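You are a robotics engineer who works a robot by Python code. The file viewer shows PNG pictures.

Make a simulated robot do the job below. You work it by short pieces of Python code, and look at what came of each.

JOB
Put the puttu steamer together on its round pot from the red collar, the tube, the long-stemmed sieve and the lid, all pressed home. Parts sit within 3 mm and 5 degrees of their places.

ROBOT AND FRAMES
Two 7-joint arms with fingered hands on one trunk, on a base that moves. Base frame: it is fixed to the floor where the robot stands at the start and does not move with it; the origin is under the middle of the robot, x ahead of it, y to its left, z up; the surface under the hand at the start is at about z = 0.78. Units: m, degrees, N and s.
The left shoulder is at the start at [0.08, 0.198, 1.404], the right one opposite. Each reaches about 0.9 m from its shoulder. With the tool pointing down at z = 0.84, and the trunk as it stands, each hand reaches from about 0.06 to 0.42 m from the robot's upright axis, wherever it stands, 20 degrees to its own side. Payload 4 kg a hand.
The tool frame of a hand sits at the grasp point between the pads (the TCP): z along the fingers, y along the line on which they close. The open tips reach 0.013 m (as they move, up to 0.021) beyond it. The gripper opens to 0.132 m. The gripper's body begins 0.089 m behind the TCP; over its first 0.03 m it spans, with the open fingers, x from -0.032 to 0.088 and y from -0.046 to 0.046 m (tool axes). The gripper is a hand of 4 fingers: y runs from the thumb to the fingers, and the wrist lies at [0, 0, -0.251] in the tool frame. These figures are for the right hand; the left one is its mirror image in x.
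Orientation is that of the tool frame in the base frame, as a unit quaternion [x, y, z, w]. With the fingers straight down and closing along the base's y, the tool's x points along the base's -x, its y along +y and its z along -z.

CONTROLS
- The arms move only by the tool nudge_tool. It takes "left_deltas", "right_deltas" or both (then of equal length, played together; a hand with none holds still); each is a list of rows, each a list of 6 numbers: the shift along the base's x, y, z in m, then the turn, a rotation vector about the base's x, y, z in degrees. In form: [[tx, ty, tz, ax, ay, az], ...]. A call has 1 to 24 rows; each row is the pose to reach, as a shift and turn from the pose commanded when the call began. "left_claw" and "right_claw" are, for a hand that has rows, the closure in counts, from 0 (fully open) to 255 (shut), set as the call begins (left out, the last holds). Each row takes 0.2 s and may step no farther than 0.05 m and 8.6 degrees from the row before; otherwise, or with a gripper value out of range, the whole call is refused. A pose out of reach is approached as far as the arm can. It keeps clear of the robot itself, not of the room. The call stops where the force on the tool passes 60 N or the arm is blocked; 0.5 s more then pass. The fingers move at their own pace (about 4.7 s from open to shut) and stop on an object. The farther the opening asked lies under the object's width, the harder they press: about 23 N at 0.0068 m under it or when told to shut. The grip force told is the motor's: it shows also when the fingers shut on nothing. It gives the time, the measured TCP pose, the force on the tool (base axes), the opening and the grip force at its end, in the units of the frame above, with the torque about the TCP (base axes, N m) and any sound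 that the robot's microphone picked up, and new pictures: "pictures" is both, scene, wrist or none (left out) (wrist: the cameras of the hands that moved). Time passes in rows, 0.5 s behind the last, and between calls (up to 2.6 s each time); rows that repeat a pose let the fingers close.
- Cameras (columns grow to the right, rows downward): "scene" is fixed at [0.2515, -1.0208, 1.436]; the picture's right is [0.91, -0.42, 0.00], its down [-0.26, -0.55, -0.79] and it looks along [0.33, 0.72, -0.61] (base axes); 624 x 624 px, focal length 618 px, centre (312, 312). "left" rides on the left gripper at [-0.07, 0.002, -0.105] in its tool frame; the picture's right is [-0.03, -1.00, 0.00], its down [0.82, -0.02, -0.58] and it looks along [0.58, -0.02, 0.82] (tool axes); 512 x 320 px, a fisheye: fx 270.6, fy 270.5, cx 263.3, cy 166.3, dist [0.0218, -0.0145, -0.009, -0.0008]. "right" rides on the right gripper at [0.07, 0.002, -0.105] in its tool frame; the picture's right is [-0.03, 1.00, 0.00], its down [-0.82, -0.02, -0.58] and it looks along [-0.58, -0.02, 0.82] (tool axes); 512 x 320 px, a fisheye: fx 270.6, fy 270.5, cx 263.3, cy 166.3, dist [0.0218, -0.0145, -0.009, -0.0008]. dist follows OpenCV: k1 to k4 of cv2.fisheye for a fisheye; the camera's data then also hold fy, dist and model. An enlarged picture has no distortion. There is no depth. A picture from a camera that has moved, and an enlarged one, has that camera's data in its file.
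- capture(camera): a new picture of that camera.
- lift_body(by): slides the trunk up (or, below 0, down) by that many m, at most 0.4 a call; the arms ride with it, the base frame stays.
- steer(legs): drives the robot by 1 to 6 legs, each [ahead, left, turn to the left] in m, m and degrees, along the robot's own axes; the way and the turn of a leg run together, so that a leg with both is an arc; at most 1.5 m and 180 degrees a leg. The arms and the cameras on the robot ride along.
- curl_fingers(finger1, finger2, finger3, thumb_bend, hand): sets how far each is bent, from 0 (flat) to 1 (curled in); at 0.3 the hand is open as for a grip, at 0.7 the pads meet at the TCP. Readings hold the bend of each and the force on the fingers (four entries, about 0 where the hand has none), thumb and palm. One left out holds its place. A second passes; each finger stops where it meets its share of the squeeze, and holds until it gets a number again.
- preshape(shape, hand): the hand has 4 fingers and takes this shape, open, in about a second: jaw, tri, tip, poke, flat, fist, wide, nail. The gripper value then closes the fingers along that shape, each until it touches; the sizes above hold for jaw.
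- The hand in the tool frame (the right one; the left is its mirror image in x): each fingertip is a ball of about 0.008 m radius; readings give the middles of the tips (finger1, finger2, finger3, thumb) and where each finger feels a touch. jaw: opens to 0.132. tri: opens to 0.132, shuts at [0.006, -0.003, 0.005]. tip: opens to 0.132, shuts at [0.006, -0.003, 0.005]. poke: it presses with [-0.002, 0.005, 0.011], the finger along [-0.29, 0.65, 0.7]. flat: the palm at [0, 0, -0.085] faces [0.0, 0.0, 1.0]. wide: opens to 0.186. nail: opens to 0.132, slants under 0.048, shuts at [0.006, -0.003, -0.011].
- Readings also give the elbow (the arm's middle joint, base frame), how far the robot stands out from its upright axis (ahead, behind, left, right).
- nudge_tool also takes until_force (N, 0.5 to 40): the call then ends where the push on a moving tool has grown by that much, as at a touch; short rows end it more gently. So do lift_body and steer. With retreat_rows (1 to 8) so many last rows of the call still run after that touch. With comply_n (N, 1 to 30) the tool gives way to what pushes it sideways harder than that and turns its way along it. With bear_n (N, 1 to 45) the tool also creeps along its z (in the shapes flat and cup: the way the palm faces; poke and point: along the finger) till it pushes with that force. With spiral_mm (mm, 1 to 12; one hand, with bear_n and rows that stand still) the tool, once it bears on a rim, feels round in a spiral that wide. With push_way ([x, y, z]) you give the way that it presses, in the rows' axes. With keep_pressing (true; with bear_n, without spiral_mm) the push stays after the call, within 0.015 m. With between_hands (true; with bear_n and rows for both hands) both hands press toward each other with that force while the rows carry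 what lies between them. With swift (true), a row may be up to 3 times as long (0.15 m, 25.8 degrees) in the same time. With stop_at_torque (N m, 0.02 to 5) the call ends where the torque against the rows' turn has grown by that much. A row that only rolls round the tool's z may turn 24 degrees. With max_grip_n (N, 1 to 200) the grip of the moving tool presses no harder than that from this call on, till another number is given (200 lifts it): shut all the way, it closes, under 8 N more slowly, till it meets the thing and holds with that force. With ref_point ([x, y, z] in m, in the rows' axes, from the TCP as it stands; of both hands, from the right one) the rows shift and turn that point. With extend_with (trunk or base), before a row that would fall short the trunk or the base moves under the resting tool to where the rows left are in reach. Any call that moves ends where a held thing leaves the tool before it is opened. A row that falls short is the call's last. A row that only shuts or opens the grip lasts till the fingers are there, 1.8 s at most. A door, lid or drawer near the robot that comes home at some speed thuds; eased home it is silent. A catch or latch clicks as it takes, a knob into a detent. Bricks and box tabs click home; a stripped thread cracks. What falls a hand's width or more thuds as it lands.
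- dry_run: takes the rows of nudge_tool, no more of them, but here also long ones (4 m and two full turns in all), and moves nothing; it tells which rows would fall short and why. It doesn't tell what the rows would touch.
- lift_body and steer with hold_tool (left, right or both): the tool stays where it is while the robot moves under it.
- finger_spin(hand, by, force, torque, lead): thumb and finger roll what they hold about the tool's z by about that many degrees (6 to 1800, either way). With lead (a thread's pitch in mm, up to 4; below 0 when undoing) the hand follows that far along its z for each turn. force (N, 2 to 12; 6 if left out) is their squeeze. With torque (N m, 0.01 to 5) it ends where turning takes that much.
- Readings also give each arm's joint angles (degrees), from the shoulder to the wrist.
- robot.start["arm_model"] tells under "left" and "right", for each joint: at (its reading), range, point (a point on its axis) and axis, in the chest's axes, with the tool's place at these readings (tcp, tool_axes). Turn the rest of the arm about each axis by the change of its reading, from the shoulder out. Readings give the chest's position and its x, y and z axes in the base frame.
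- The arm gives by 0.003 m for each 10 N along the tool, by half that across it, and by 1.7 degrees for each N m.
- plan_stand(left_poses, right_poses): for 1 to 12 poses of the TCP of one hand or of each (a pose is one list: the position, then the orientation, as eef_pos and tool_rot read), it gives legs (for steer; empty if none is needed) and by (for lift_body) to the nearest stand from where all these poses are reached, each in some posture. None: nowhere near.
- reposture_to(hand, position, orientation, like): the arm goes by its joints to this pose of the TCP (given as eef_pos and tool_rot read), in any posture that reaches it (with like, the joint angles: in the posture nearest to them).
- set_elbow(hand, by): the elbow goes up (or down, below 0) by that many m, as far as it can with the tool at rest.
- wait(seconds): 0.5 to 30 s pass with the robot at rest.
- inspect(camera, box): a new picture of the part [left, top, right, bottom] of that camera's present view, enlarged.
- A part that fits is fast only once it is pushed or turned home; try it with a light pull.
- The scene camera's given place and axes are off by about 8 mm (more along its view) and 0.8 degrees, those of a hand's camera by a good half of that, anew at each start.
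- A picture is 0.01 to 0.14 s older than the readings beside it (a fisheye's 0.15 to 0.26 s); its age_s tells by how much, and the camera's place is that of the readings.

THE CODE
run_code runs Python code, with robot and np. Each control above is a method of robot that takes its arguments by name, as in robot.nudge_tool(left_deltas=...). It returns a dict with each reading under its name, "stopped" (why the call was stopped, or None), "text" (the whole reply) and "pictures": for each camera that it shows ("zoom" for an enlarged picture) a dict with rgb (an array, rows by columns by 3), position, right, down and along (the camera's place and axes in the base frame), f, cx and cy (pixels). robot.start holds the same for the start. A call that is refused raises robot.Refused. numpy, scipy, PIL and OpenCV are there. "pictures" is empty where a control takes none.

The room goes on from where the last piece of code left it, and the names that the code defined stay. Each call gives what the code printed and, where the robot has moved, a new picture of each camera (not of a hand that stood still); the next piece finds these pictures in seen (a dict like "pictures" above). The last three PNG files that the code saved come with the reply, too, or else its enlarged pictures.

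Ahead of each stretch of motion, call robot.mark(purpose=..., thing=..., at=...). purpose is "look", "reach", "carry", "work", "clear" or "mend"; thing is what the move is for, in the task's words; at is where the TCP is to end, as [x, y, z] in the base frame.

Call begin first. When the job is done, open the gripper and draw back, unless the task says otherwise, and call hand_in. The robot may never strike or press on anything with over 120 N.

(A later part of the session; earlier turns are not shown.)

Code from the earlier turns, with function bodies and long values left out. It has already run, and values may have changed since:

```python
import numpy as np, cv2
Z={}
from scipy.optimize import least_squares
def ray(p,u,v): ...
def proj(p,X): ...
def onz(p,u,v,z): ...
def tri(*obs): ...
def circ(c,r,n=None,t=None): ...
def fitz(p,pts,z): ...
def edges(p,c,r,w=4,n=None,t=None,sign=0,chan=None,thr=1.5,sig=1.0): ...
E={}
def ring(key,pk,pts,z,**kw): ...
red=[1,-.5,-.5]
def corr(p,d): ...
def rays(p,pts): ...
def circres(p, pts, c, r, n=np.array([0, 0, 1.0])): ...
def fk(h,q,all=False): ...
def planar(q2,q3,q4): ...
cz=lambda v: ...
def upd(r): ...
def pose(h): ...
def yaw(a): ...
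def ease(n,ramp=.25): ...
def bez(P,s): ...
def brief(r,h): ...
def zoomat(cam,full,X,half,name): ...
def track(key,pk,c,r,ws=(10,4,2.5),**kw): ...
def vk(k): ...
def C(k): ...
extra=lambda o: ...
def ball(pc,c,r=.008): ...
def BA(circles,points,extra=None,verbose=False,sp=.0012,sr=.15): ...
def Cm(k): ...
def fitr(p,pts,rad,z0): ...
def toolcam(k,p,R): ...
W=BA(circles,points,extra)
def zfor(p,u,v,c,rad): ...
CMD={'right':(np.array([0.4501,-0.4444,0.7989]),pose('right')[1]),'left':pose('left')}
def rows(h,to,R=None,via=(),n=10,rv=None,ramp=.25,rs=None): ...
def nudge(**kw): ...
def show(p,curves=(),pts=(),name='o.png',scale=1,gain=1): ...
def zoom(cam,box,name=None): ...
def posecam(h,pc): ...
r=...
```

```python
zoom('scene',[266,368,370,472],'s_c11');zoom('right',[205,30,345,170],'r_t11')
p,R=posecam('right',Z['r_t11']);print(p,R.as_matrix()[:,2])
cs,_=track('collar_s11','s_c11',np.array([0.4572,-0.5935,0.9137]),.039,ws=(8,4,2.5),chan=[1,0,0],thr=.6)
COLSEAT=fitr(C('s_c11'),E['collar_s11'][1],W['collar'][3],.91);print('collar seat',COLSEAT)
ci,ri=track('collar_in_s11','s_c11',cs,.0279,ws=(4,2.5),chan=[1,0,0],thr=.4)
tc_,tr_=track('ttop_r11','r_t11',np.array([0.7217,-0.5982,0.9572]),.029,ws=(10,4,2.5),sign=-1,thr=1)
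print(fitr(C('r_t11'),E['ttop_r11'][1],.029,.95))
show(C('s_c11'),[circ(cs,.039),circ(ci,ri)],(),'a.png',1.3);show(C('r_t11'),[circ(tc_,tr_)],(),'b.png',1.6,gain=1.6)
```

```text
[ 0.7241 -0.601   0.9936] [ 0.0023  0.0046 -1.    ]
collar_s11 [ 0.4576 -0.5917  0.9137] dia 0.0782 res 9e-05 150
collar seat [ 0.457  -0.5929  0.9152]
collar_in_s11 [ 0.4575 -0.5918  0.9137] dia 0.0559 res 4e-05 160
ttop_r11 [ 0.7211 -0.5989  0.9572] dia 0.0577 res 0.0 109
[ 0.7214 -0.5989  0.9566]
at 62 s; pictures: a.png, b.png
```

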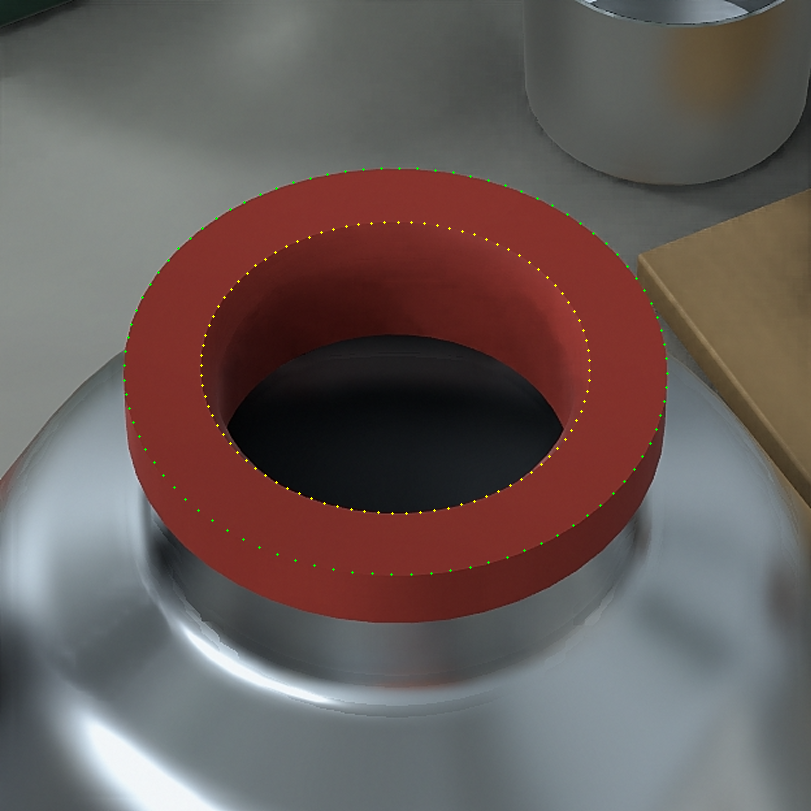

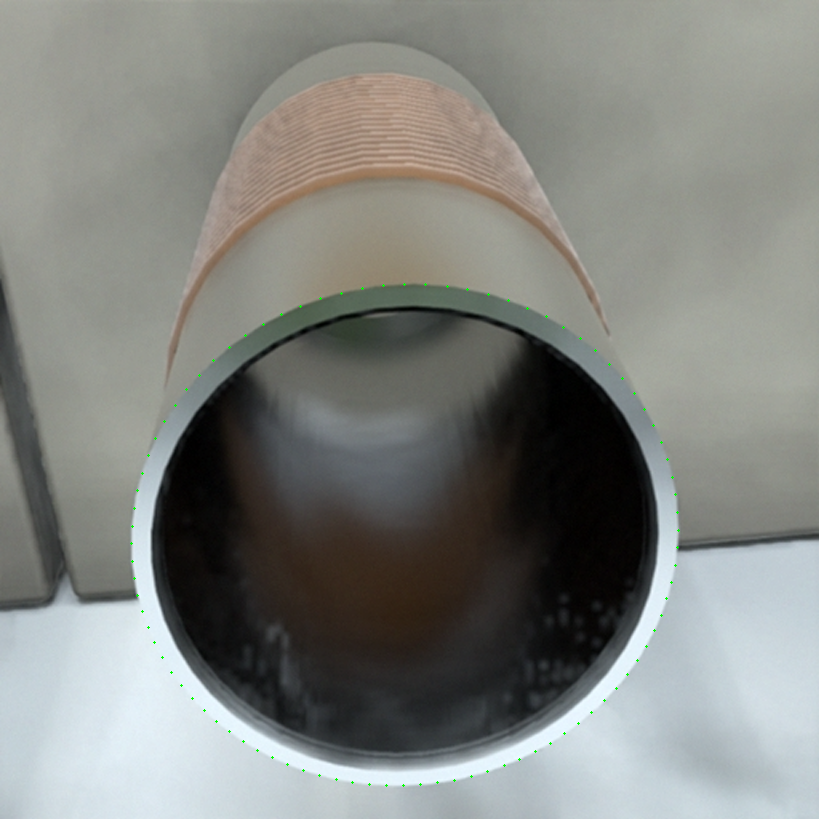

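```python
CMD['right']=(np.array([0.7238,-0.6007,0.9938]),yaw(0))
r=nudge(right_deltas=rows('right',[0.7213,-0.5989,0.924],None,n=7,ramp=.45),right_claw=110)
zoom('right',[165,95,380,310],'r_t12');p,R=posecam('right',Z['r_t12']);print(p,R.as_matrix()[:,2])
tc_,tr_=track('ttop_r12','r_t12',np.array([0.7213,-0.5989,0.957]),.029,ws=(12,4,2.5),sign=-1,thr=1)
c=fitr(C('r_t12'),E['ttop_r12'][1],.029,.95);print(c,R.inv().apply(c-p))
show(C('r_t12'),[circ(tc_,tr_)],(),'b.png',1.4,gain=1.4)
```

```text
max step 0.018 0.0
t 65.9 stopped None
  eef_pos [0.7208, -0.5981, 0.9253]
  tool_rot [-0.002, 1.0, 0.0, -0.001]
  wrist_force [-0.3, -0.1, 0.2]
  wrist_torque [0.01, -0.02, 0.01]
  finger_gap 0.0742
  finger_force 0.1
  finger forces [0.0, 0.0, 0.1, 0.0, 0.0, 0.0]
  fingertips [[0.0174, 0.0452, 0.0056], [-0.0178, 0.0454, 0.0052], [-0.0177, -0.0454, 0.005], [0.018, -0.0454, 0.0051]]
  joint angles [2.2, 33.4, 15.6, 42.6, 143.7, 111.7, 41.0]
  tool z [-0.002 -0.    -1.   ] trunk [-0.838, 0.002] base [0.1358, -0.2739, -10.0]
  cmd [ 0.7213 -0.5989  0.924 ] mean None
[]
[ 0.7195 -0.5972  0.9262] [-0.0006  0.0072 -1.    ]
ttop_r12 [ 0.7204 -0.5979  0.957 ] dia 0.0583 res 1e-05 90
[ 0.7201 -0.5979  0.9573] [-0.0006 -0.0005 -0.0311]
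at 66 s; pictures: scene, right, b.png
```

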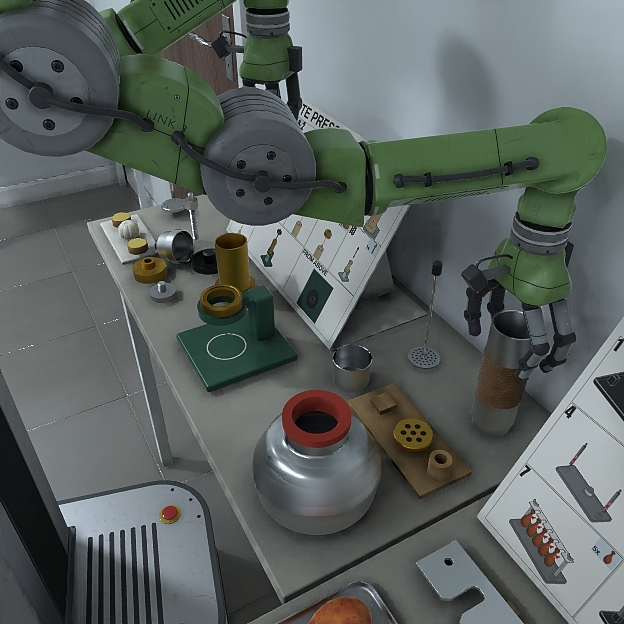

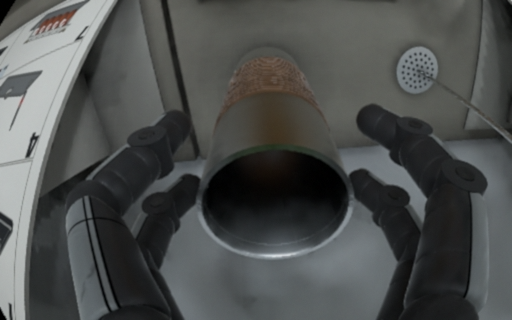

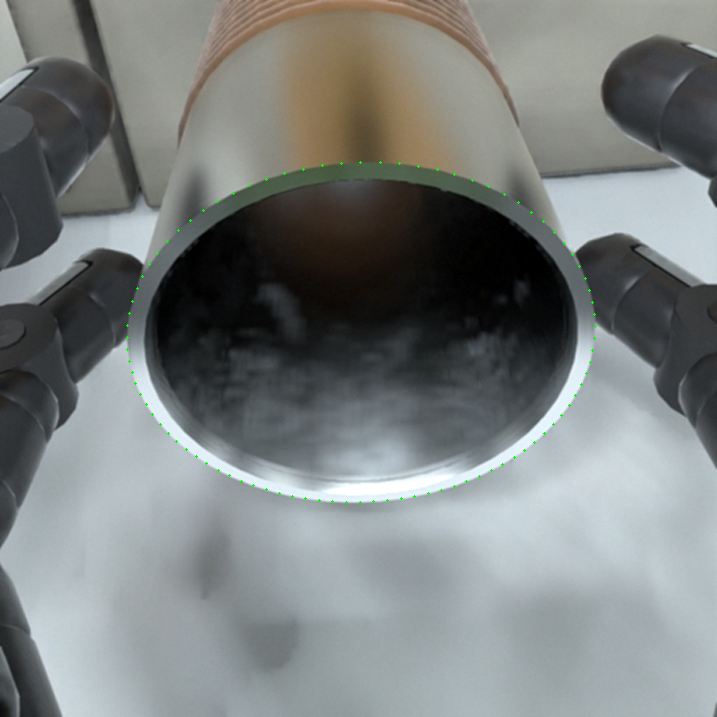

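```python
r=nudge(right_deltas=[[0]*6],right_claw=255);print(r.get('right_touch'))
zoom('right',[140,30,410,300],'r_t13');p,R=posecam('right',Z['r_t13']);print(p,R.as_matrix()[:,2])
zoom('scene',[445,355,549,459],'s_t13')
tc_,tr_=track('ttop_r13','r_t13',np.array([0.7205,-0.598,0.957]),.029,ws=(10,4,2.5),sign=-1,thr=1)
c=fitr(C('r_t13'),E['ttop_r13'][1],.029,.95);TUBT=R.inv().apply(c-p);TUBN=R.inv().apply([0,0,1.]);print(c,TUBT,TUBN)
print('shoulder',zfor(C('s_tbot'),400,428,np.array([0.7216,-0.5984]),.029),zfor(C('s_tbot'),160,362,np.array([0.7216,-0.5984]),.029),zfor(C('s_tbot'),372,446,np.array([0.7216,-0.5984]),.029))
show(C('s_t13'),[circ([0.7216,-0.5984,.7805],.0253),circ([0.7216,-0.5984,.794],.029)],(),'a.png',1.3,gain=1.5)
```

```text
t 70.3 stopped None
  eef_pos [0.7203, -0.5973, 0.9252]
  tool_rot [-0.002, 1.0, 0.0, -0.001]
  wrist_force [-0.4, 0.0, 0.3]
  wrist_torque [-0.04, 0.02, -0.02]
  finger_gap 0.0415
  finger_force 23.4
  finger forces [20.1, 20.8, 18.2, 0.0, 20.3, 0.0]
  fingertips [[0.0177, 0.0275, 0.0055], [-0.018, 0.0284, 0.0039], [-0.0179, -0.0277, 0.0039], [0.0195, -0.0267, 0.0037]]
  joint angles [2.2, 33.2, 15.6, 42.7, 143.7, 111.7, 41.0]
  tool z [-0.002 -0.    -1.   ] trunk [-0.838, 0.002] base [0.1358, -0.2739, -10.0]
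  cmd [ 0.7213 -0.5989  0.924 ] mean [0.01, -0.2, 0.02]
[]
[[0.0157, 0.0238, 0.0047], [-0.0154, 0.0237, 0.0039], [-0.015, -0.0238, 0.0048], [0.017, -0.0231, 0.0045]]
[ 0.7195 -0.5972  0.9257] [-0.0005  0.0072 -1.    ]
ttop_r13 [ 0.7218 -0.5959  0.957 ] dia 0.0589 res 8e-05 118
[ 0.7208 -0.596   0.958 ] [-0.0013  0.0014 -0.0323] [ 0.0005  0.0072 -1.    ]
shoulder [0.7965 0.778 ] [0.7969 0.7749] [0.7972 0.76  ]
at 71 s; pictures: scene, right, a.png
```

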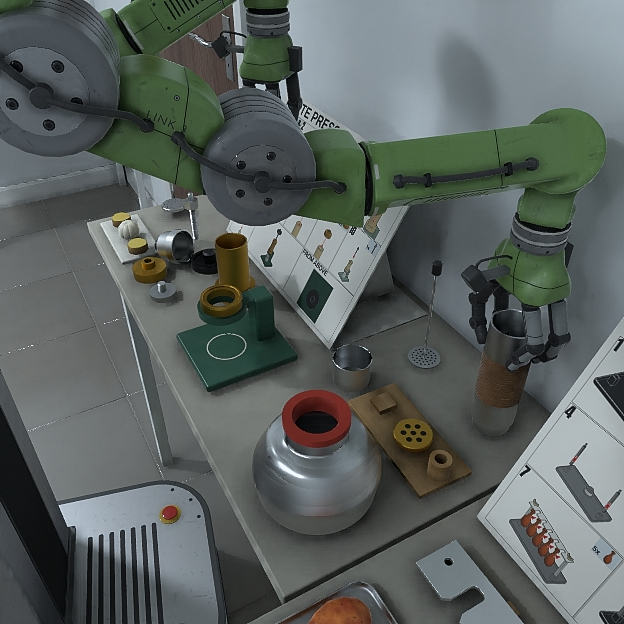

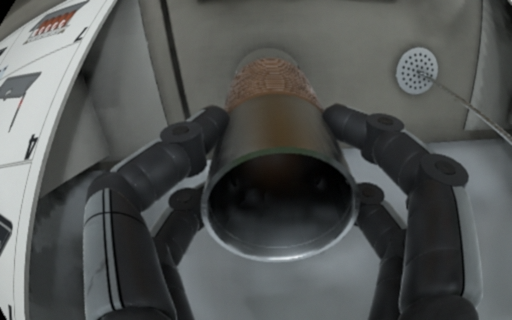

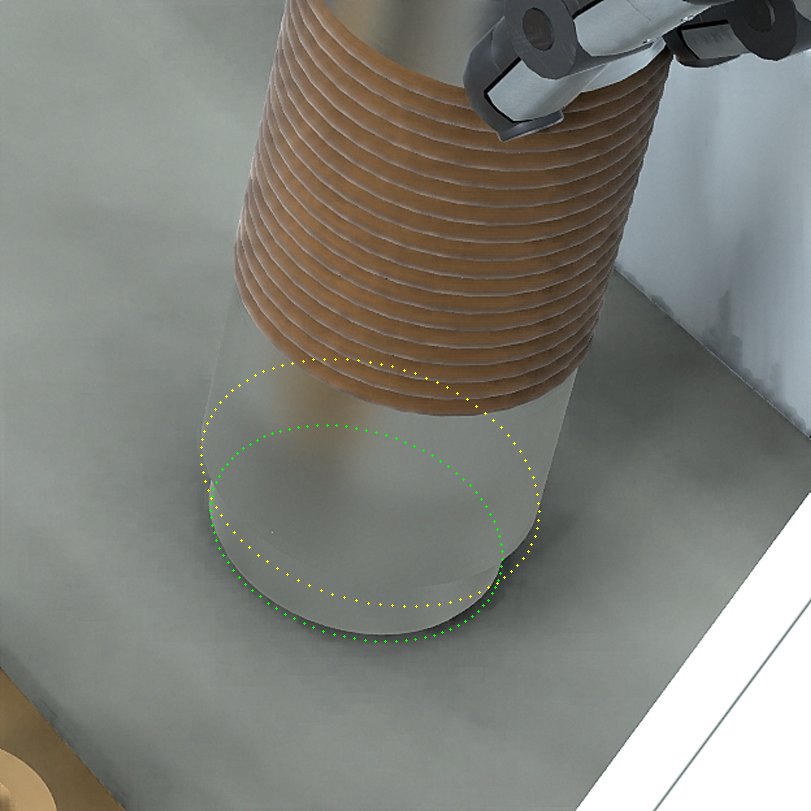

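```python
CMD['right']=(np.array([0.7203,-0.5975,0.925]),yaw(0))
RR=rows('right',[0.4566,-0.594,1.066],None,via=[[0.72,-0.5975,1.07],[0.66,-0.596,1.09],[0.50,-0.594,1.085]],n=17)
t=robot.dry_run(right_deltas=RR)['text'];print(t);print((np.array(RR)[:,:3]+CMD['right'][0]-[0,0,.145])[:,[0,2]].T)
if 'every row is in reach' in t:
    robot.mark(purpose='carry',thing='tube',at=[0.4566,-0.594,1.043])
    r=nudge(right_deltas=RR)
    zoom('scene',[266,355,370,459],'s_t14');zoom('scene',[266,255,376,365],'s_t14b');zoom('right',[215,10,325,120],'r_t14')
```

```text
max step 0.0285 0.0
right hand would fall short: row 14, 15, 16, 17 (row 14: the arm would meet the robot's body; short by 0.012 m and 0.0 degrees; no clear posture reaches the last pose from here; it does with the base 0.0 m ahead and 0.1 to the left; it does with the tool turned by [-15.0, 0.0, 0.0] degrees about the base axes; with extend_with the robot looks for a place from which the rows are in reach)
right fingertips at the last pose, as now bent (base frame): [[0.439, -0.567, 1.061], [0.475, -0.567, 1.062], [0.475, -0.622, 1.062], [0.438, -0.622, 1.062]]
[[0.7203 0.7201 0.7191 0.716  0.7084 0.6949 0.6746 0.6497 0.6224 0.5943 0.5658 0.5373 0.509  0.4857 0.4693 0.4597 0.4566]
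 [0.7834 0.7934 0.8102 0.8335 0.8607 0.8857 0.9057 0.9194 0.9278 0.9324 0.9342 0.934  0.932  0.9288 0.9252 0.9223 0.921 ]]
at 73 s; pictures: scene
```

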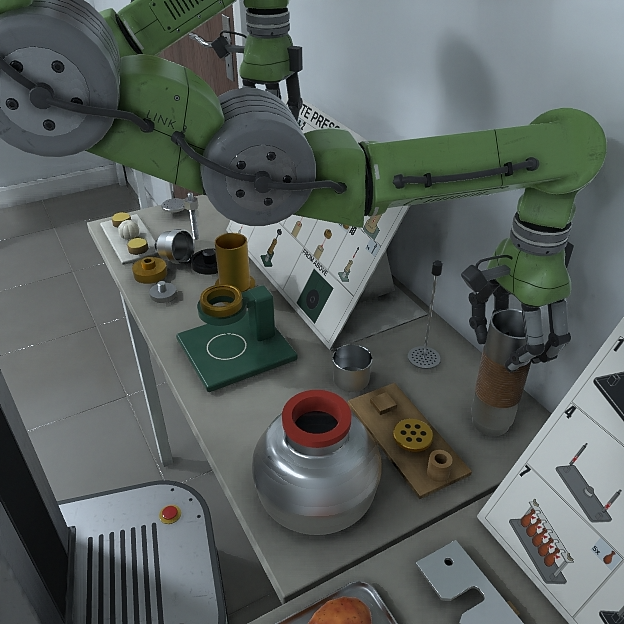

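```python
import io,contextlib
def quiet(f,*a,**k):
    with contextlib.redirect_stdout(io.StringIO()): return f(*a,**k)
for z in (1.04,1.05,1.06,1.066):
    for x in (0.4566,0.47,0.485,0.50):
        RR=quiet(rows,'right',[x,-0.594,z],None,via=[[0.72,-0.5975,z],[0.66,-0.596,z+.005]],n=17)
        print(z,x,robot.dry_run(right_deltas=RR)['text'].split('\n')[0][:170])
```

```text
1.04 0.4566 right hand would fall short: row 16, 17 (row 16: the arm would meet the robot's body; short by 0.007 m and 0.0 degrees; no clear posture reaches the last pose from here; 
1.04 0.47 every row is in reach
1.04 0.485 every row is in reach
1.04 0.5 every row is in reach
1.05 0.4566 right hand would fall short: row 15, 16, 17 (row 15: the arm would meet the robot's body; short by 0.015 m and 0.0 degrees; no clear posture reaches the last pose from he
1.05 0.47 right hand would fall short: row 15, 16, 17 (row 15: the arm would meet the robot's body; short by 0.008 m and 0.0 degrees; no clear posture reaches the last pose from he
1.05 0.485 every row is in reach
1.05 0.5 every row is in reach
1.06 0.4566 right hand would fall short: row 14, 15, 16, 17 (row 14: the arm would meet the robot's body; short by 0.011 m and 0.0 degrees; no clear posture reaches the last pose fro
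1.06 0.47 right hand would fall short: row 15, 16, 17 (row 15: the arm would meet the robot's body; short by 0.008 m and 0.0 degrees; no clear posture reaches the last pose from he
1.06 0.485 every row is in reach
1.06 0.5 every row is in reach
1.066 0.4566 right hand would fall short: row 14, 15, 16, 17 (row 14: the arm would meet the robot's body; short by 0.011 m and 0.0 degrees; no clear posture reaches the last pose fro
1.066 0.47 right hand would fall short: row 15, 16, 17 (row 15: the arm would meet the robot's body; short by 0.015 m and 0.0 degrees; no clear posture reaches the last pose from he
1.066 0.485 right hand would fall short: row 16, 17 (row 16: the arm would meet the robot's body; short by 0.008 m and 0.0 degrees; no clear posture reaches the last pose from here; 
1.066 0.5 every row is in reach
at 76 s; pictures: scene
```

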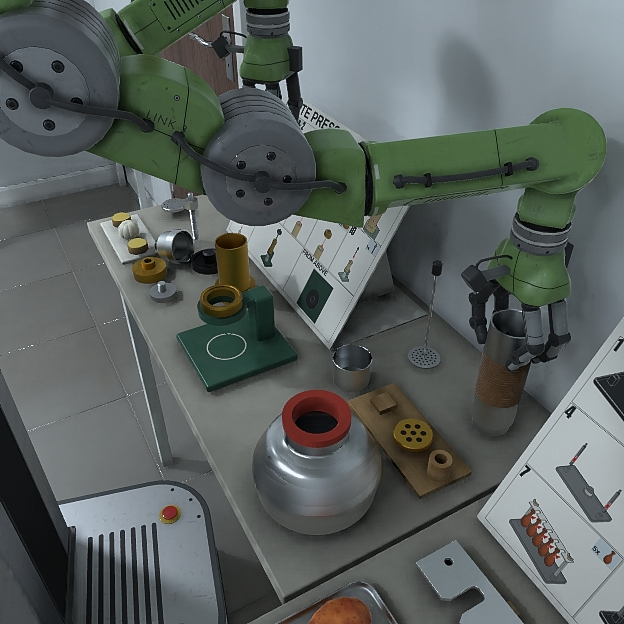

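```python
for a in (-90,-50,40,80):
    RR=quiet(rows,'right',[0.4566,-0.594,1.066],yaw(a),via=[[0.72,-0.5975,1.07],[0.66,-0.596,1.08]],n=17)
    print(a,robot.dry_run(right_deltas=RR)['text'].split('\n')[0][:330])
```

```text
-90 right hand would fall short: row 14, 15, 16, 17 (row 14: the arm would meet the robot's body; short by 0.011 m and 3.0 degrees; no clear posture reaches the last pose from here; it does with the base 0.0 m ahead and 0.1 to the left; it does with the tool turned by [0.0, -15.0, 0.0] degrees about the base axes; with extend_with t
-50 right hand would fall short: row 14, 15, 16, 17 (row 14: the arm would meet the robot's body; short by 0.011 m and 2.0 degrees; no clear posture reaches the last pose from here; it does with the base 0.0 m ahead and 0.1 to the left; it does with the tool turned by [-1.0, -15.0, 0.0] degrees about the base axes; with extend_with 
40 right hand would fall short: row 14, 15, 16, 17 (row 14: the arm would meet the robot's body; short by 0.017 m and 2.0 degrees; no clear posture reaches the last pose from here; it does with the base 0.0 m ahead and 0.1 to the left; it does with the tool turned by [-11.0, -10.0, 0.0] degrees about the base axes; with extend_with
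80 right hand would fall short: row 14, 15, 16, 17 (row 14: the arm would meet the robot's body; short by 0.017 m and 4.0 degrees; no clear posture reaches the last pose from here; it does with the base 0.0 m ahead and 0.1 to the left; it does with the tool turned by [-3.0, -15.0, 0.0] degrees about the base axes; with extend_with
at 78 s; pictures: scene
```

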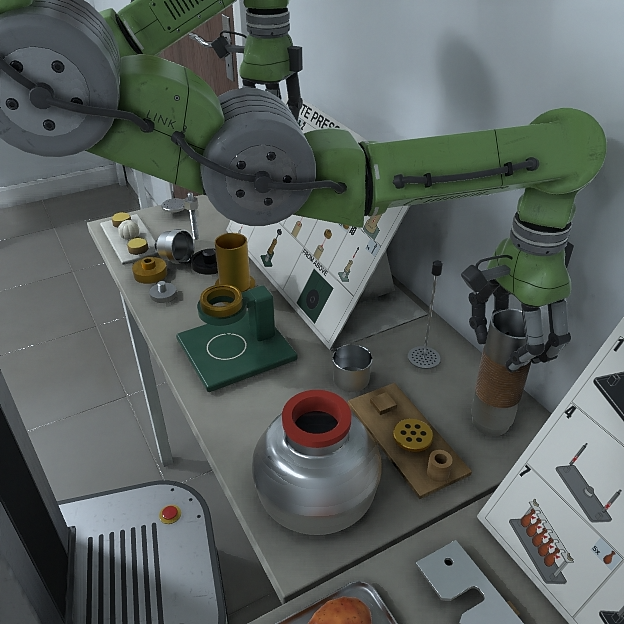

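```python
RR=rows('right',[0.533,-0.556,1.071],None,via=[[0.72,-0.5975,1.04],[0.66,-0.585,1.071]],n=14)
t=robot.dry_run(right_deltas=RR)['text'];print(t)
if 'every row is in reach' in t:
    robot.mark(purpose='carry',thing='tube',at=[0.4566,-0.594,1.043])
    r=nudge(right_deltas=RR)
    if r['stopped'] is None and abs(r['right_finger_gap']-.0415)<.004 and r['right_eef_pos'][2]>1.066:
        r=upd(robot.steer(legs=[[-0.031,0.012,-9]]));brief(r,'right');print(r['chest position']);CMD['right']=pose('right');CMD['left']=pose('left')
        zoom('scene',[266,355,370,459],'s_t14');zoom('scene',[266,255,376,365],'s_t14b');zoom('right',[215,10,325,120],'r_t14')
```

```text
max step 0.0267 0.0
every row is in reach
right fingertips at the last pose, as now bent (base frame): [[0.515, -0.529, 1.066], [0.551, -0.529, 1.067], [0.551, -0.584, 1.067], [0.515, -0.584, 1.067]]
t 83.4 stopped None
  eef_pos [0.5335, -0.557, 1.0716]
  tool_rot [-0.002, 1.0, 0.0, 0.0]
  wrist_force [-0.2, -0.2, -2.0]
  wrist_torque [0.01, -0.02, 0.02]
  finger_gap 0.0417
  finger_force 22.8
  finger forces [20.0, 23.1, 20.1, 0.0, 24.0, 0.0]
  fingertips [[0.0177, 0.0275, 0.0055], [-0.018, 0.0284, 0.0039], [-0.0179, -0.0277, 0.0039], [0.0184, -0.0273, 0.0041]]
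  joint angles [2.3, -32.8, 87.9, 60.3, 114.3, 154.7, 11.5]
  tool z [ 0.  0. -1.] trunk [-0.838, 0.002] base [0.1358, -0.2739, -10.0]
  cmd [ 0.533 -0.556  1.071] mean None
[]
t 85.1 stopped None
  eef_pos [0.4548, -0.5964, 1.0746]
  tool_rot [0.076, 0.997, 0.001, 0.0]
  wrist_force [1.0, 0.1, -2.1]
  wrist_torque [0.0, 0.0, 0.07]
  finger_gap 0.0417
  finger_force 22.5
  finger forces [20.1, 23.2, 20.2, 0.0, 24.0, 0.0]
  fingertips [[0.0177, 0.0275, 0.0055], [-0.018, 0.0284, 0.0039], [-0.0179, -0.0277, 0.0039], [0.0184, -0.0273, 0.0041]]
  joint angles [2.3, -32.9, 88.7, 59.7, 113.9, 155.2, 11.1]
  tool z [ 0.0002  0.002  -1.    ] trunk [-0.843, -0.003] base [0.1105, -0.2528, -18.9]
[0.1104, -0.2527, 1.4325]
at 86 s; pictures: scene, right, left, 133_zoom.png, 134_zoom.png, 135_zoom.png
```

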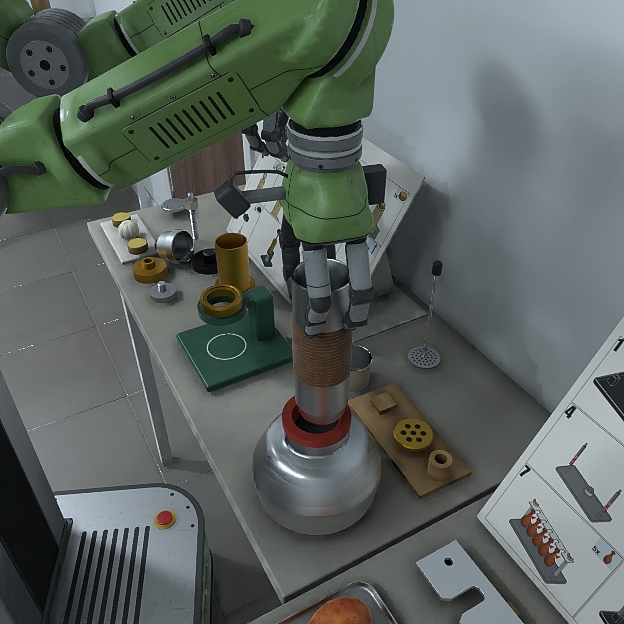

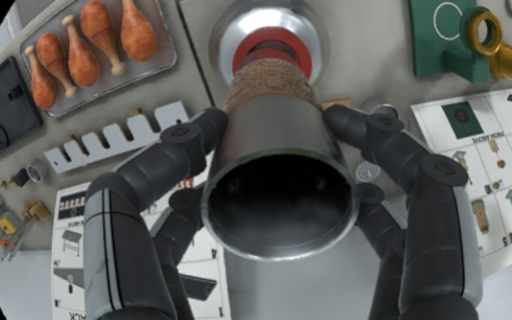

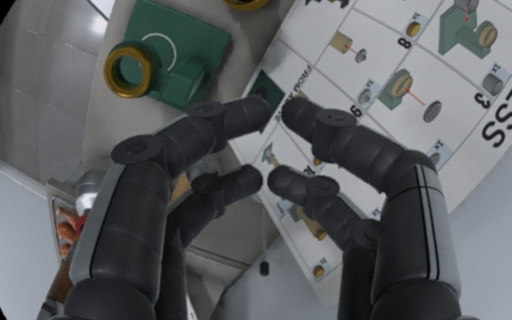

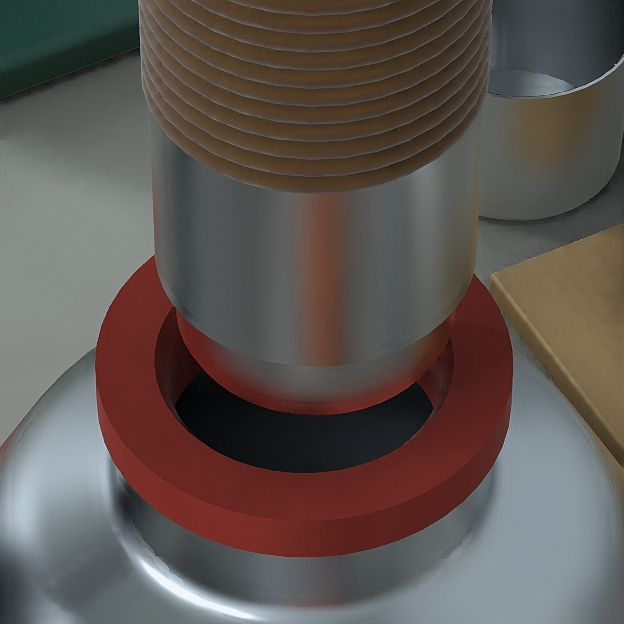

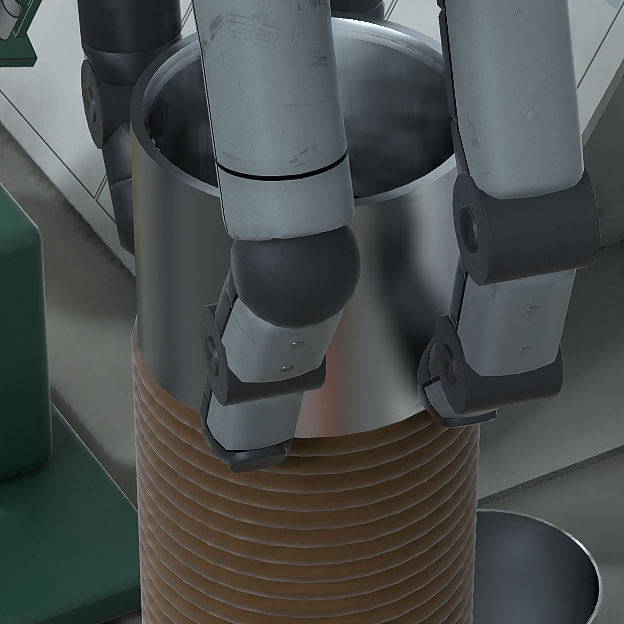

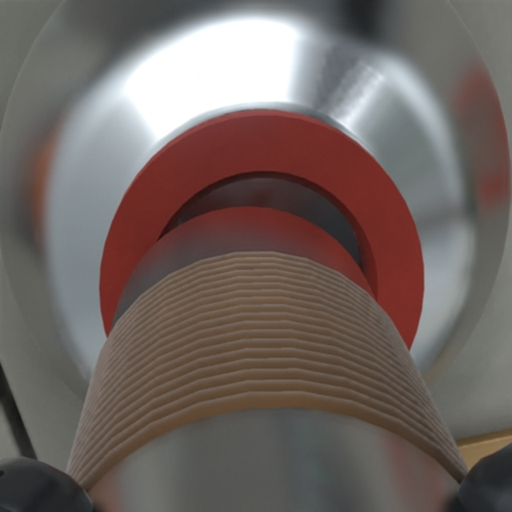

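```python
p,R=posecam('right',Z['r_t14']);print(p,R.as_matrix()[:,2]);top=p+R.apply(TUBT);print('top by pose',top,R.apply(TUBN))
def fitxy(pc,pts,z,rad,c0):
    o=least_squares(lambda x:circres(pc,np.array(pts,float),np.r_[x,z],rad),c0[:2],x_scale=.01,loss='soft_l1',f_scale=.0005);return np.r_[o.x,z],round(np.median(abs(o.fun))*1e3,2)
def fit3(obs,rad,c0):
    o=least_squares(lambda x:np.concatenate([circres(pc,np.array(pts,float),x,rad)/np.sqrt(len(pts)) for pc,pts in obs]),c0,x_scale=.01,loss='soft_l1',f_scale=.0002);return o.x
zb=top[2]-0.1768
foot=[(177,320),(190,358),(235,397),(314,415),(395,396),(441,355),(454,318)]
sh_s=[(155,260),(177,312),(240,354),(318,366),(400,348),(456,306),(476,258)]
sh_r=[(113,330),(130,278),(160,241),(200,215),(245,206),(290,214),(335,240),(362,272),(378,305)]
for dz in (-.001,0,.001):
    print('foot',fitxy(C('s_t14'),foot,zb+dz,.0253,top),'shoulder',fitxy(C('s_t14'),sh_s,zb+.016+dz,.029,top),'wrist',fitxy(C('r_t14'),sh_r,zb+.016+dz,.029,top))
print('top scene',fitxy(C('s_t14b'),[(131,110),(150,65),(195,34),(335,18),(390,24),(440,47),(150,160),(218,197),(358,204),(410,194),(452,172)],top[2],.029,top))
cw,_=track('collar_r14','r_t14',np.array([0.4574,-0.5927,0.914]),.039,ws=(12,4,2.5),chan=[1,0,0],thr=1,t=np.radians(np.arange(70,280,2.)))
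q=edges(C('r_t14'),cw,.039,w=5,chan=red,sign=-1,thr=4,t=np.radians(np.r_[65:115:1.,225:280:1.]));print(fitxy(C('r_t14'),np.r_[q,[(262,115)]*20],.914,.039,cw))
print('collar inner wrist',fitxy(C('r_t14'),[(160,238),(200,190),(262,171),(325,188),(368,235),(378,285)],.914,.0279,cw))
print('collar scene',fitxy(C('s_c11'),E['collar_s11'][1],.914,.0391,cw))
```

```text
[ 0.4592 -0.599   1.0734] [-0.0013  0.0071 -1.    ]
top by pose [ 0.4607 -0.598   1.1057] [0.002  0.0001 1.    ]
foot (array([ 0.4585, -0.594 ,  0.9279]), np.float64(0.17)) shoulder (array([ 0.4587, -0.5933,  0.9439]), np.float64(0.27)) wrist (array([ 0.461 , -0.5991,  0.9439]), np.float64(0.56))
foot (array([ 0.4581, -0.5948,  0.9289]), np.float64(0.15)) shoulder (array([ 0.4583, -0.5941,  0.9449]), np.float64(0.25)) wrist (array([ 0.4608, -0.5991,  0.9449]), np.float64(0.48))
foot (array([ 0.4578, -0.5956,  0.9299]), np.float64(0.14)) shoulder (array([ 0.458 , -0.5949,  0.9459]), np.float64(0.22)) wrist (array([ 0.4607, -0.5991,  0.9459]), np.float64(0.39))
top scene (array([ 0.4596, -0.5937,  1.1057]), np.float64(0.27))
collar_r14 [ 0.4577 -0.5943  0.914 ] dia 0.0774 res 0.00016 84
(array([ 0.4588, -0.5945,  0.914 ]), np.float64(0.72))
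collar inner wrist (array([ 0.4587, -0.5942,  0.914 ]), np.float64(0.62))
collar scene (array([ 0.4574, -0.592 ,  0.914 ]), np.float64(0.08))
at 86 s; pictures: none, as the robot has not moved
```

```python
zoom('scene',[266,355,370,459],'s_t14');zoom('scene',[266,255,376,365],'s_t14b');zoom('right',[215,10,325,120],'r_t14')
p,R=posecam('right',Z['r_t14']);print(p,R.as_matrix()[:,2]);top=p+R.apply(TUBT);print('top by pose',top,R.apply(TUBN))
```

```text
[ 0.4578 -0.5977  1.0739] [ 0.0006  0.0055 -1.    ]
top by pose [ 0.4592 -0.5968  1.1062] [0.     0.0017 1.    ]
at 88 s; pictures: 137_zoom.png, 138_zoom.png, 139_zoom.png
```

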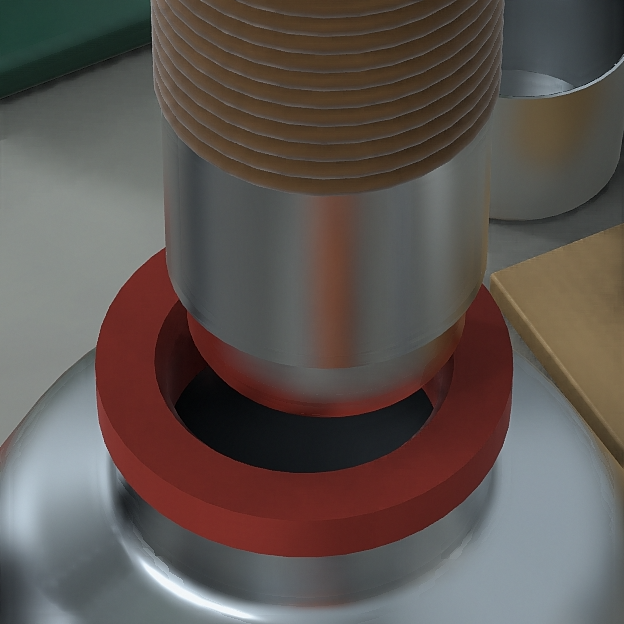

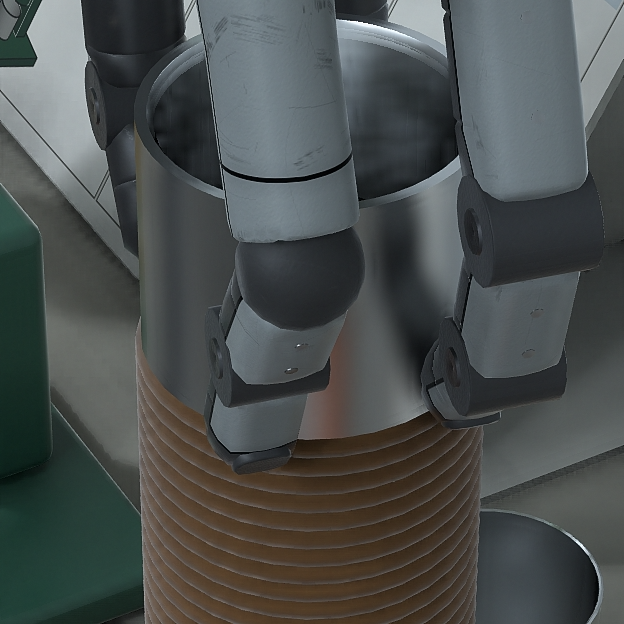

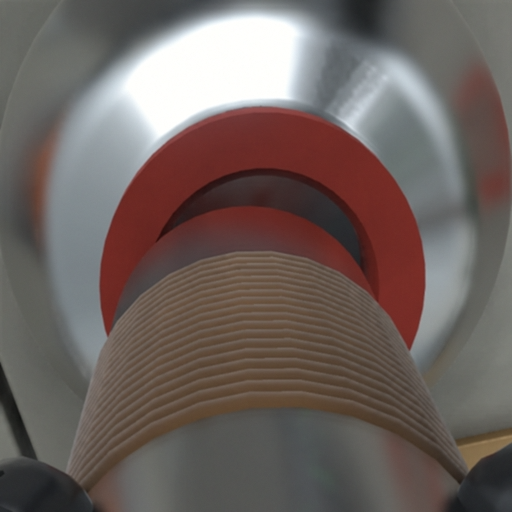

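```python
CMD['right']=(p,pose('right')[1])
dx,dy=-.0023,.0044
RR=[[dx*s,dy*s,-z,0,0,0] for s,z in ((.3,.001),(.7,.003),(1,.005),(1,.008),(1,.011),(1,.014),(1,.017),(1,.020),(1,.023),(1,.026),(1,.029),(1,.031),(1,.033),(1,.0345))]
print(robot.dry_run(right_deltas=RR)['text'])
r=nudge(right_deltas=RR,until_force=8)
zoom('scene',[266,355,370,459],'s_t15');
```

```text
every row is in reach
right fingertips at the last pose, as now bent (base frame): [[0.441, -0.563, 1.034], [0.477, -0.568, 1.035], [0.468, -0.622, 1.035], [0.433, -0.617, 1.035]]
t 93.1 stopped None
  eef_pos [0.4543, -0.5926, 1.0412]
  tool_rot [0.076, 0.997, 0.002, 0.0]
  wrist_force [0.2, -0.6, 1.3]
  wrist_torque [0.02, -0.01, 0.0]
  finger_gap 0.0417
  finger_force 22.9
  finger forces [19.6, 23.3, 20.1, 0.0, 24.2, 0.0]
  fingertips [[0.0177, 0.0275, 0.0055], [-0.018, 0.0284, 0.0039], [-0.0179, -0.0277, 0.0039], [0.0184, -0.0273, 0.0041]]
  joint angles [1.7, -31.6, 79.8, 65.5, 118.0, 150.4, 15.8]
  tool z [ 0.0003  0.004  -1.    ] trunk [-0.843, -0.003] base [0.1106, -0.2528, -18.9]
  cmd [ 0.4555 -0.5933  1.0394] mean None
[]
at 93 s; pictures: scene, right, 142_zoom.png
```

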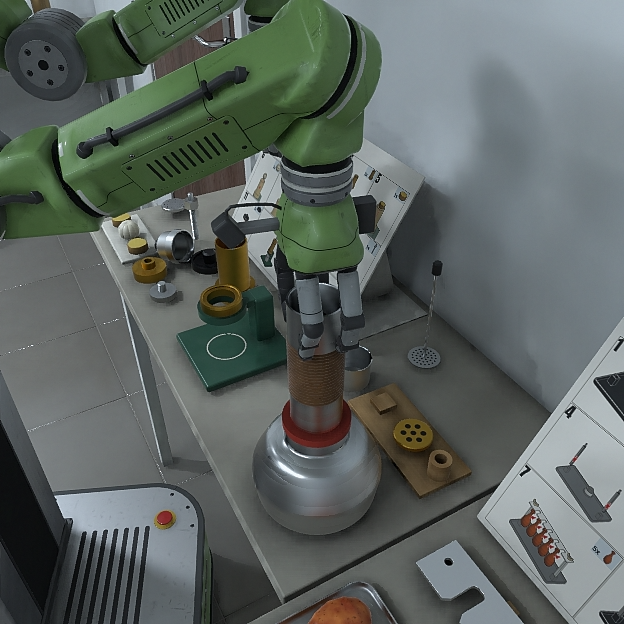

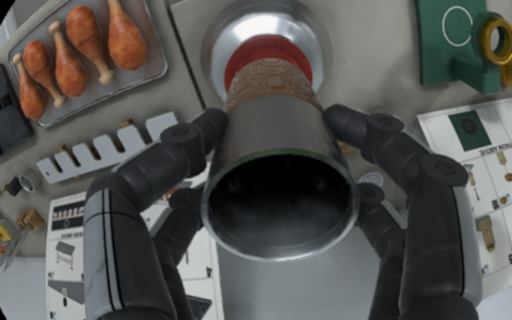

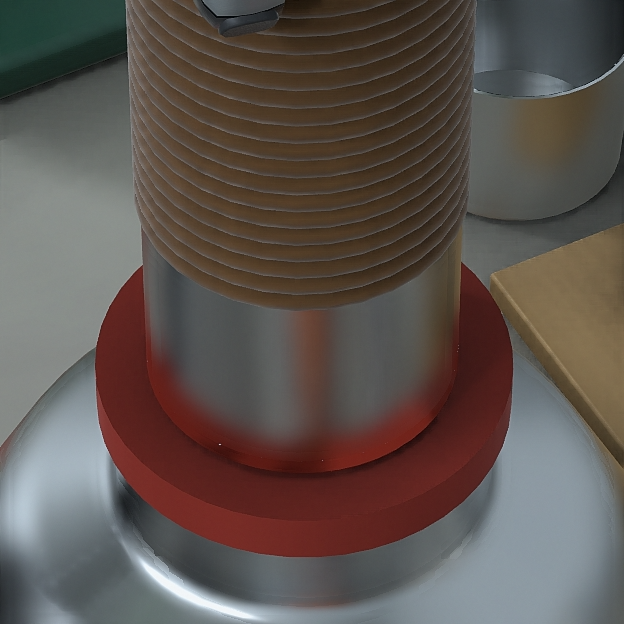

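```python
robot.mark(purpose='work',thing='tube',at=[0.455,-0.593,1.040])
r=nudge(right_deltas=[[0]*6]*5,bear_n=14)
zoom('scene',[266,355,370,459],'s_t16');
```

```text
t 94.9 stopped None
  eef_pos [0.455, -0.5927, 1.0404]
  tool_rot [0.077, 0.997, 0.001, 0.002]
  wrist_force [-0.9, -0.7, 12.9]
  wrist_torque [0.1, 0.02, 0.05]
  finger_gap 0.0419
  finger_force 23.0
  finger forces [20.7, 23.6, 21.0, 0.0, 25.5, 0.0]
  fingertips [[0.0177, 0.0275, 0.0055], [-0.018, 0.0284, 0.0039], [-0.0179, -0.0277, 0.0039], [0.0184, -0.0273, 0.0041]]
  joint angles [1.8, -31.0, 78.7, 66.0, 118.6, 149.7, 16.3]
  tool z [ 0.0041  0.0017 -1.    ] trunk [-0.843, -0.003] base [0.1106, -0.2528, -18.9]
  cmd [ 0.455  -0.5927  1.0404] mean [-0.27, -1.05, 9.8]
['heard: snap']
at 95 s; pictures: scene, 145_zoom.png
```

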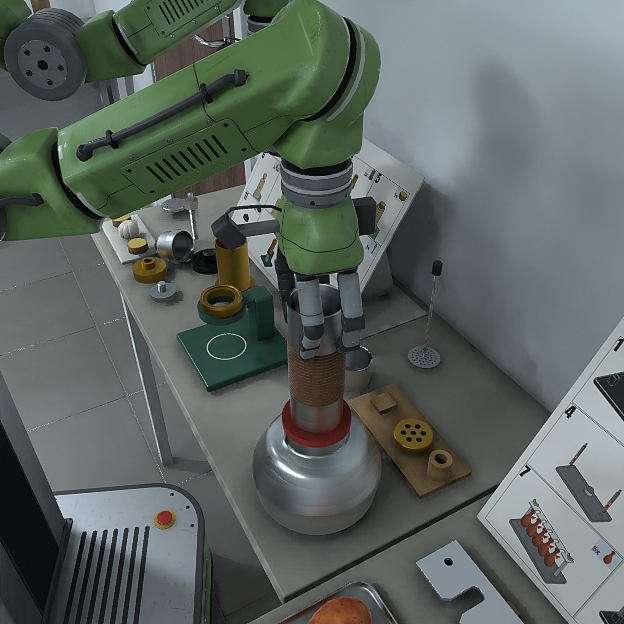

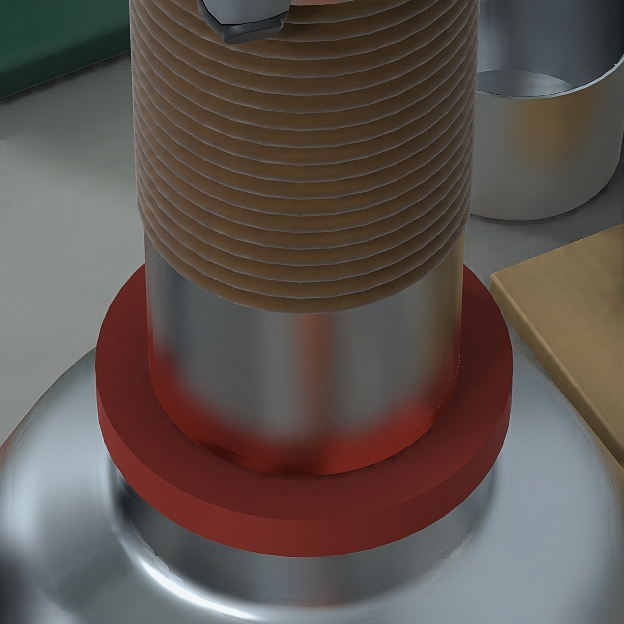

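```python
r=nudge(right_deltas=[[0,0,z,0,0,0] for z in (.002,.004,.0055,.0066,.0074,.0074,.0074)],until_force=19)
zoom('scene',[266,355,370,459],'s_t17');
```

```text
t 99.7 stopped None
  eef_pos [0.4551, -0.5931, 1.0408]
  tool_rot [0.076, 0.997, 0.002, 0.001]
  wrist_force [-0.8, -0.3, 5.8]
  wrist_torque [0.13, 0.02, 0.01]
  finger_gap 0.0419
  finger_force 23.0
  finger forces [20.7, 23.7, 20.6, 0.0, 24.9, 0.0]
  fingertips [[0.0177, 0.0275, 0.0055], [-0.018, 0.0284, 0.0039], [-0.0179, -0.0277, 0.0039], [0.0184, -0.0273, 0.0041]]
  joint angles [1.9, -31.2, 79.1, 65.8, 118.4, 150.1, 15.9]
  tool z [ 0.0023  0.0038 -1.    ] trunk [-0.843, -0.003] base [0.1106, -0.2529, -18.9]
  cmd [ 0.455  -0.5927  1.0478] mean [0.72, -0.39, -0.04]
[]
at 100 s; pictures: scene, 148_zoom.png
```

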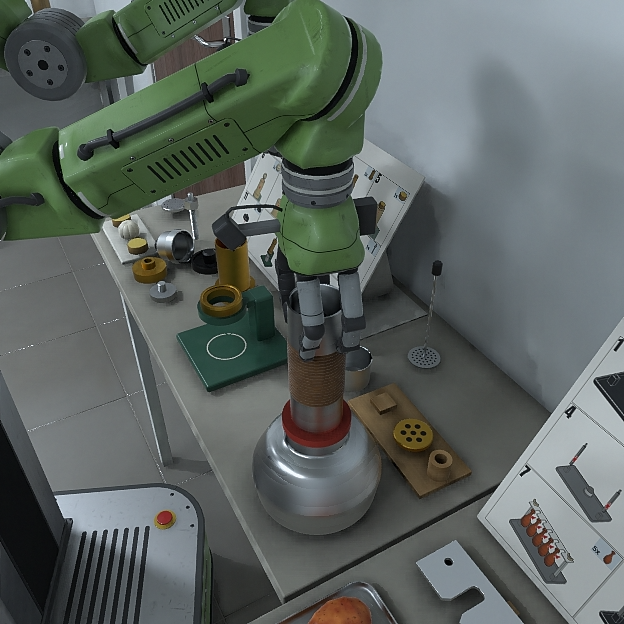

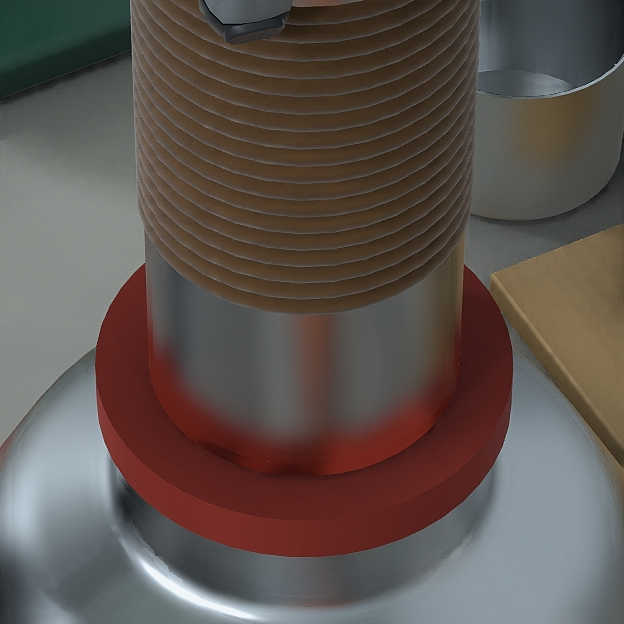

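```python
r=nudge(right_deltas=[[0,0,z,0,0,0] for z in (.001,.002,.003,.003,.003)],until_force=10)
zoom('scene',[266,355,370,459],'s_t17');
```

```text
t 103.4 stopped None
  eef_pos [0.4546, -0.5929, 1.0416]
  tool_rot [0.076, 0.997, 0.003, -0.001]
  wrist_force [1.7, -0.6, -0.9]
  wrist_torque [0.13, -0.02, 0.01]
  finger_gap 0.0419
  finger_force 23.0
  finger forces [20.2, 24.0, 20.9, 0.0, 24.0, 0.1]
  fingertips [[0.0177, 0.0275, 0.0055], [-0.018, 0.0284, 0.0039], [-0.0179, -0.0277, 0.0039], [0.0184, -0.0273, 0.0041]]
  joint angles [2.0, -31.5, 79.5, 65.7, 118.1, 150.4, 15.6]
  tool z [-0.0015  0.0061 -1.    ] trunk [-0.843, -0.003] base [0.1106, -0.2528, -18.9]
  cmd [ 0.455  -0.5927  1.0508] mean [1.26, -0.13, -0.93]
[]
at 104 s; pictures: scene, 151_zoom.png
```

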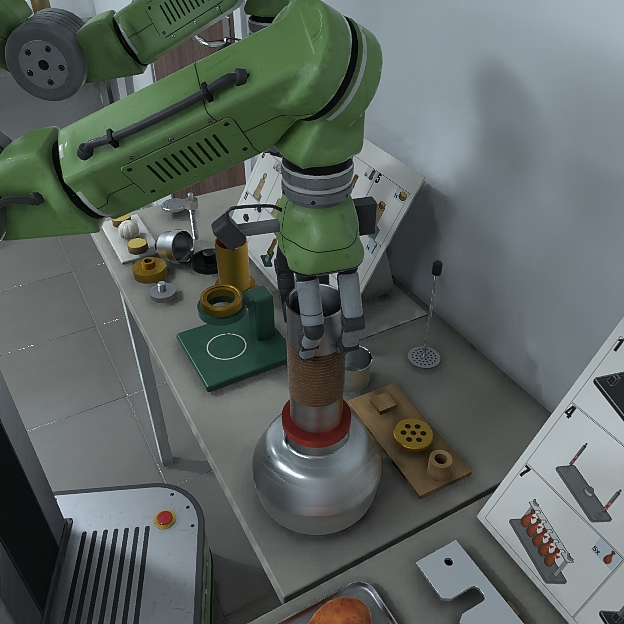

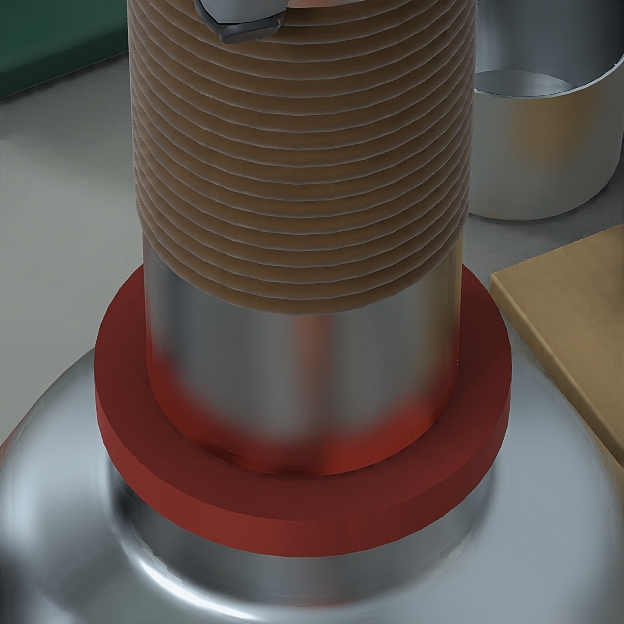

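```python
r=nudge(right_deltas=[[0,0,z,0,0,0] for z in (.001,.0018,.0018,.0018)],until_force=4.5)
zoom('scene',[266,355,370,459],'s_t17');
```

```text
t 106.9 stopped None
  eef_pos [0.4541, -0.5926, 1.0419]
  tool_rot [0.076, 0.997, 0.003, 0.0]
  wrist_force [1.2, 0.1, -4.1]
  wrist_torque [0.1, -0.08, -0.02]
  finger_gap 0.0419
  finger_force 23.3
  finger forces [20.1, 23.7, 20.8, 0.0, 24.1, 0.0]
  fingertips [[0.0177, 0.0275, 0.0055], [-0.018, 0.0284, 0.0039], [-0.0179, -0.0277, 0.0039], [0.0184, -0.0273, 0.0041]]
  joint angles [1.9, -31.8, 79.6, 65.9, 118.1, 150.5, 15.6]
  tool z [ 0.0005  0.006  -1.    ] trunk [-0.843, -0.003] base [0.1106, -0.2528, -18.9]
  cmd [ 0.455  -0.5927  1.0526] mean [1.05, -0.05, -3.55]
[]
at 107 s; pictures: scene, 154_zoom.png
```

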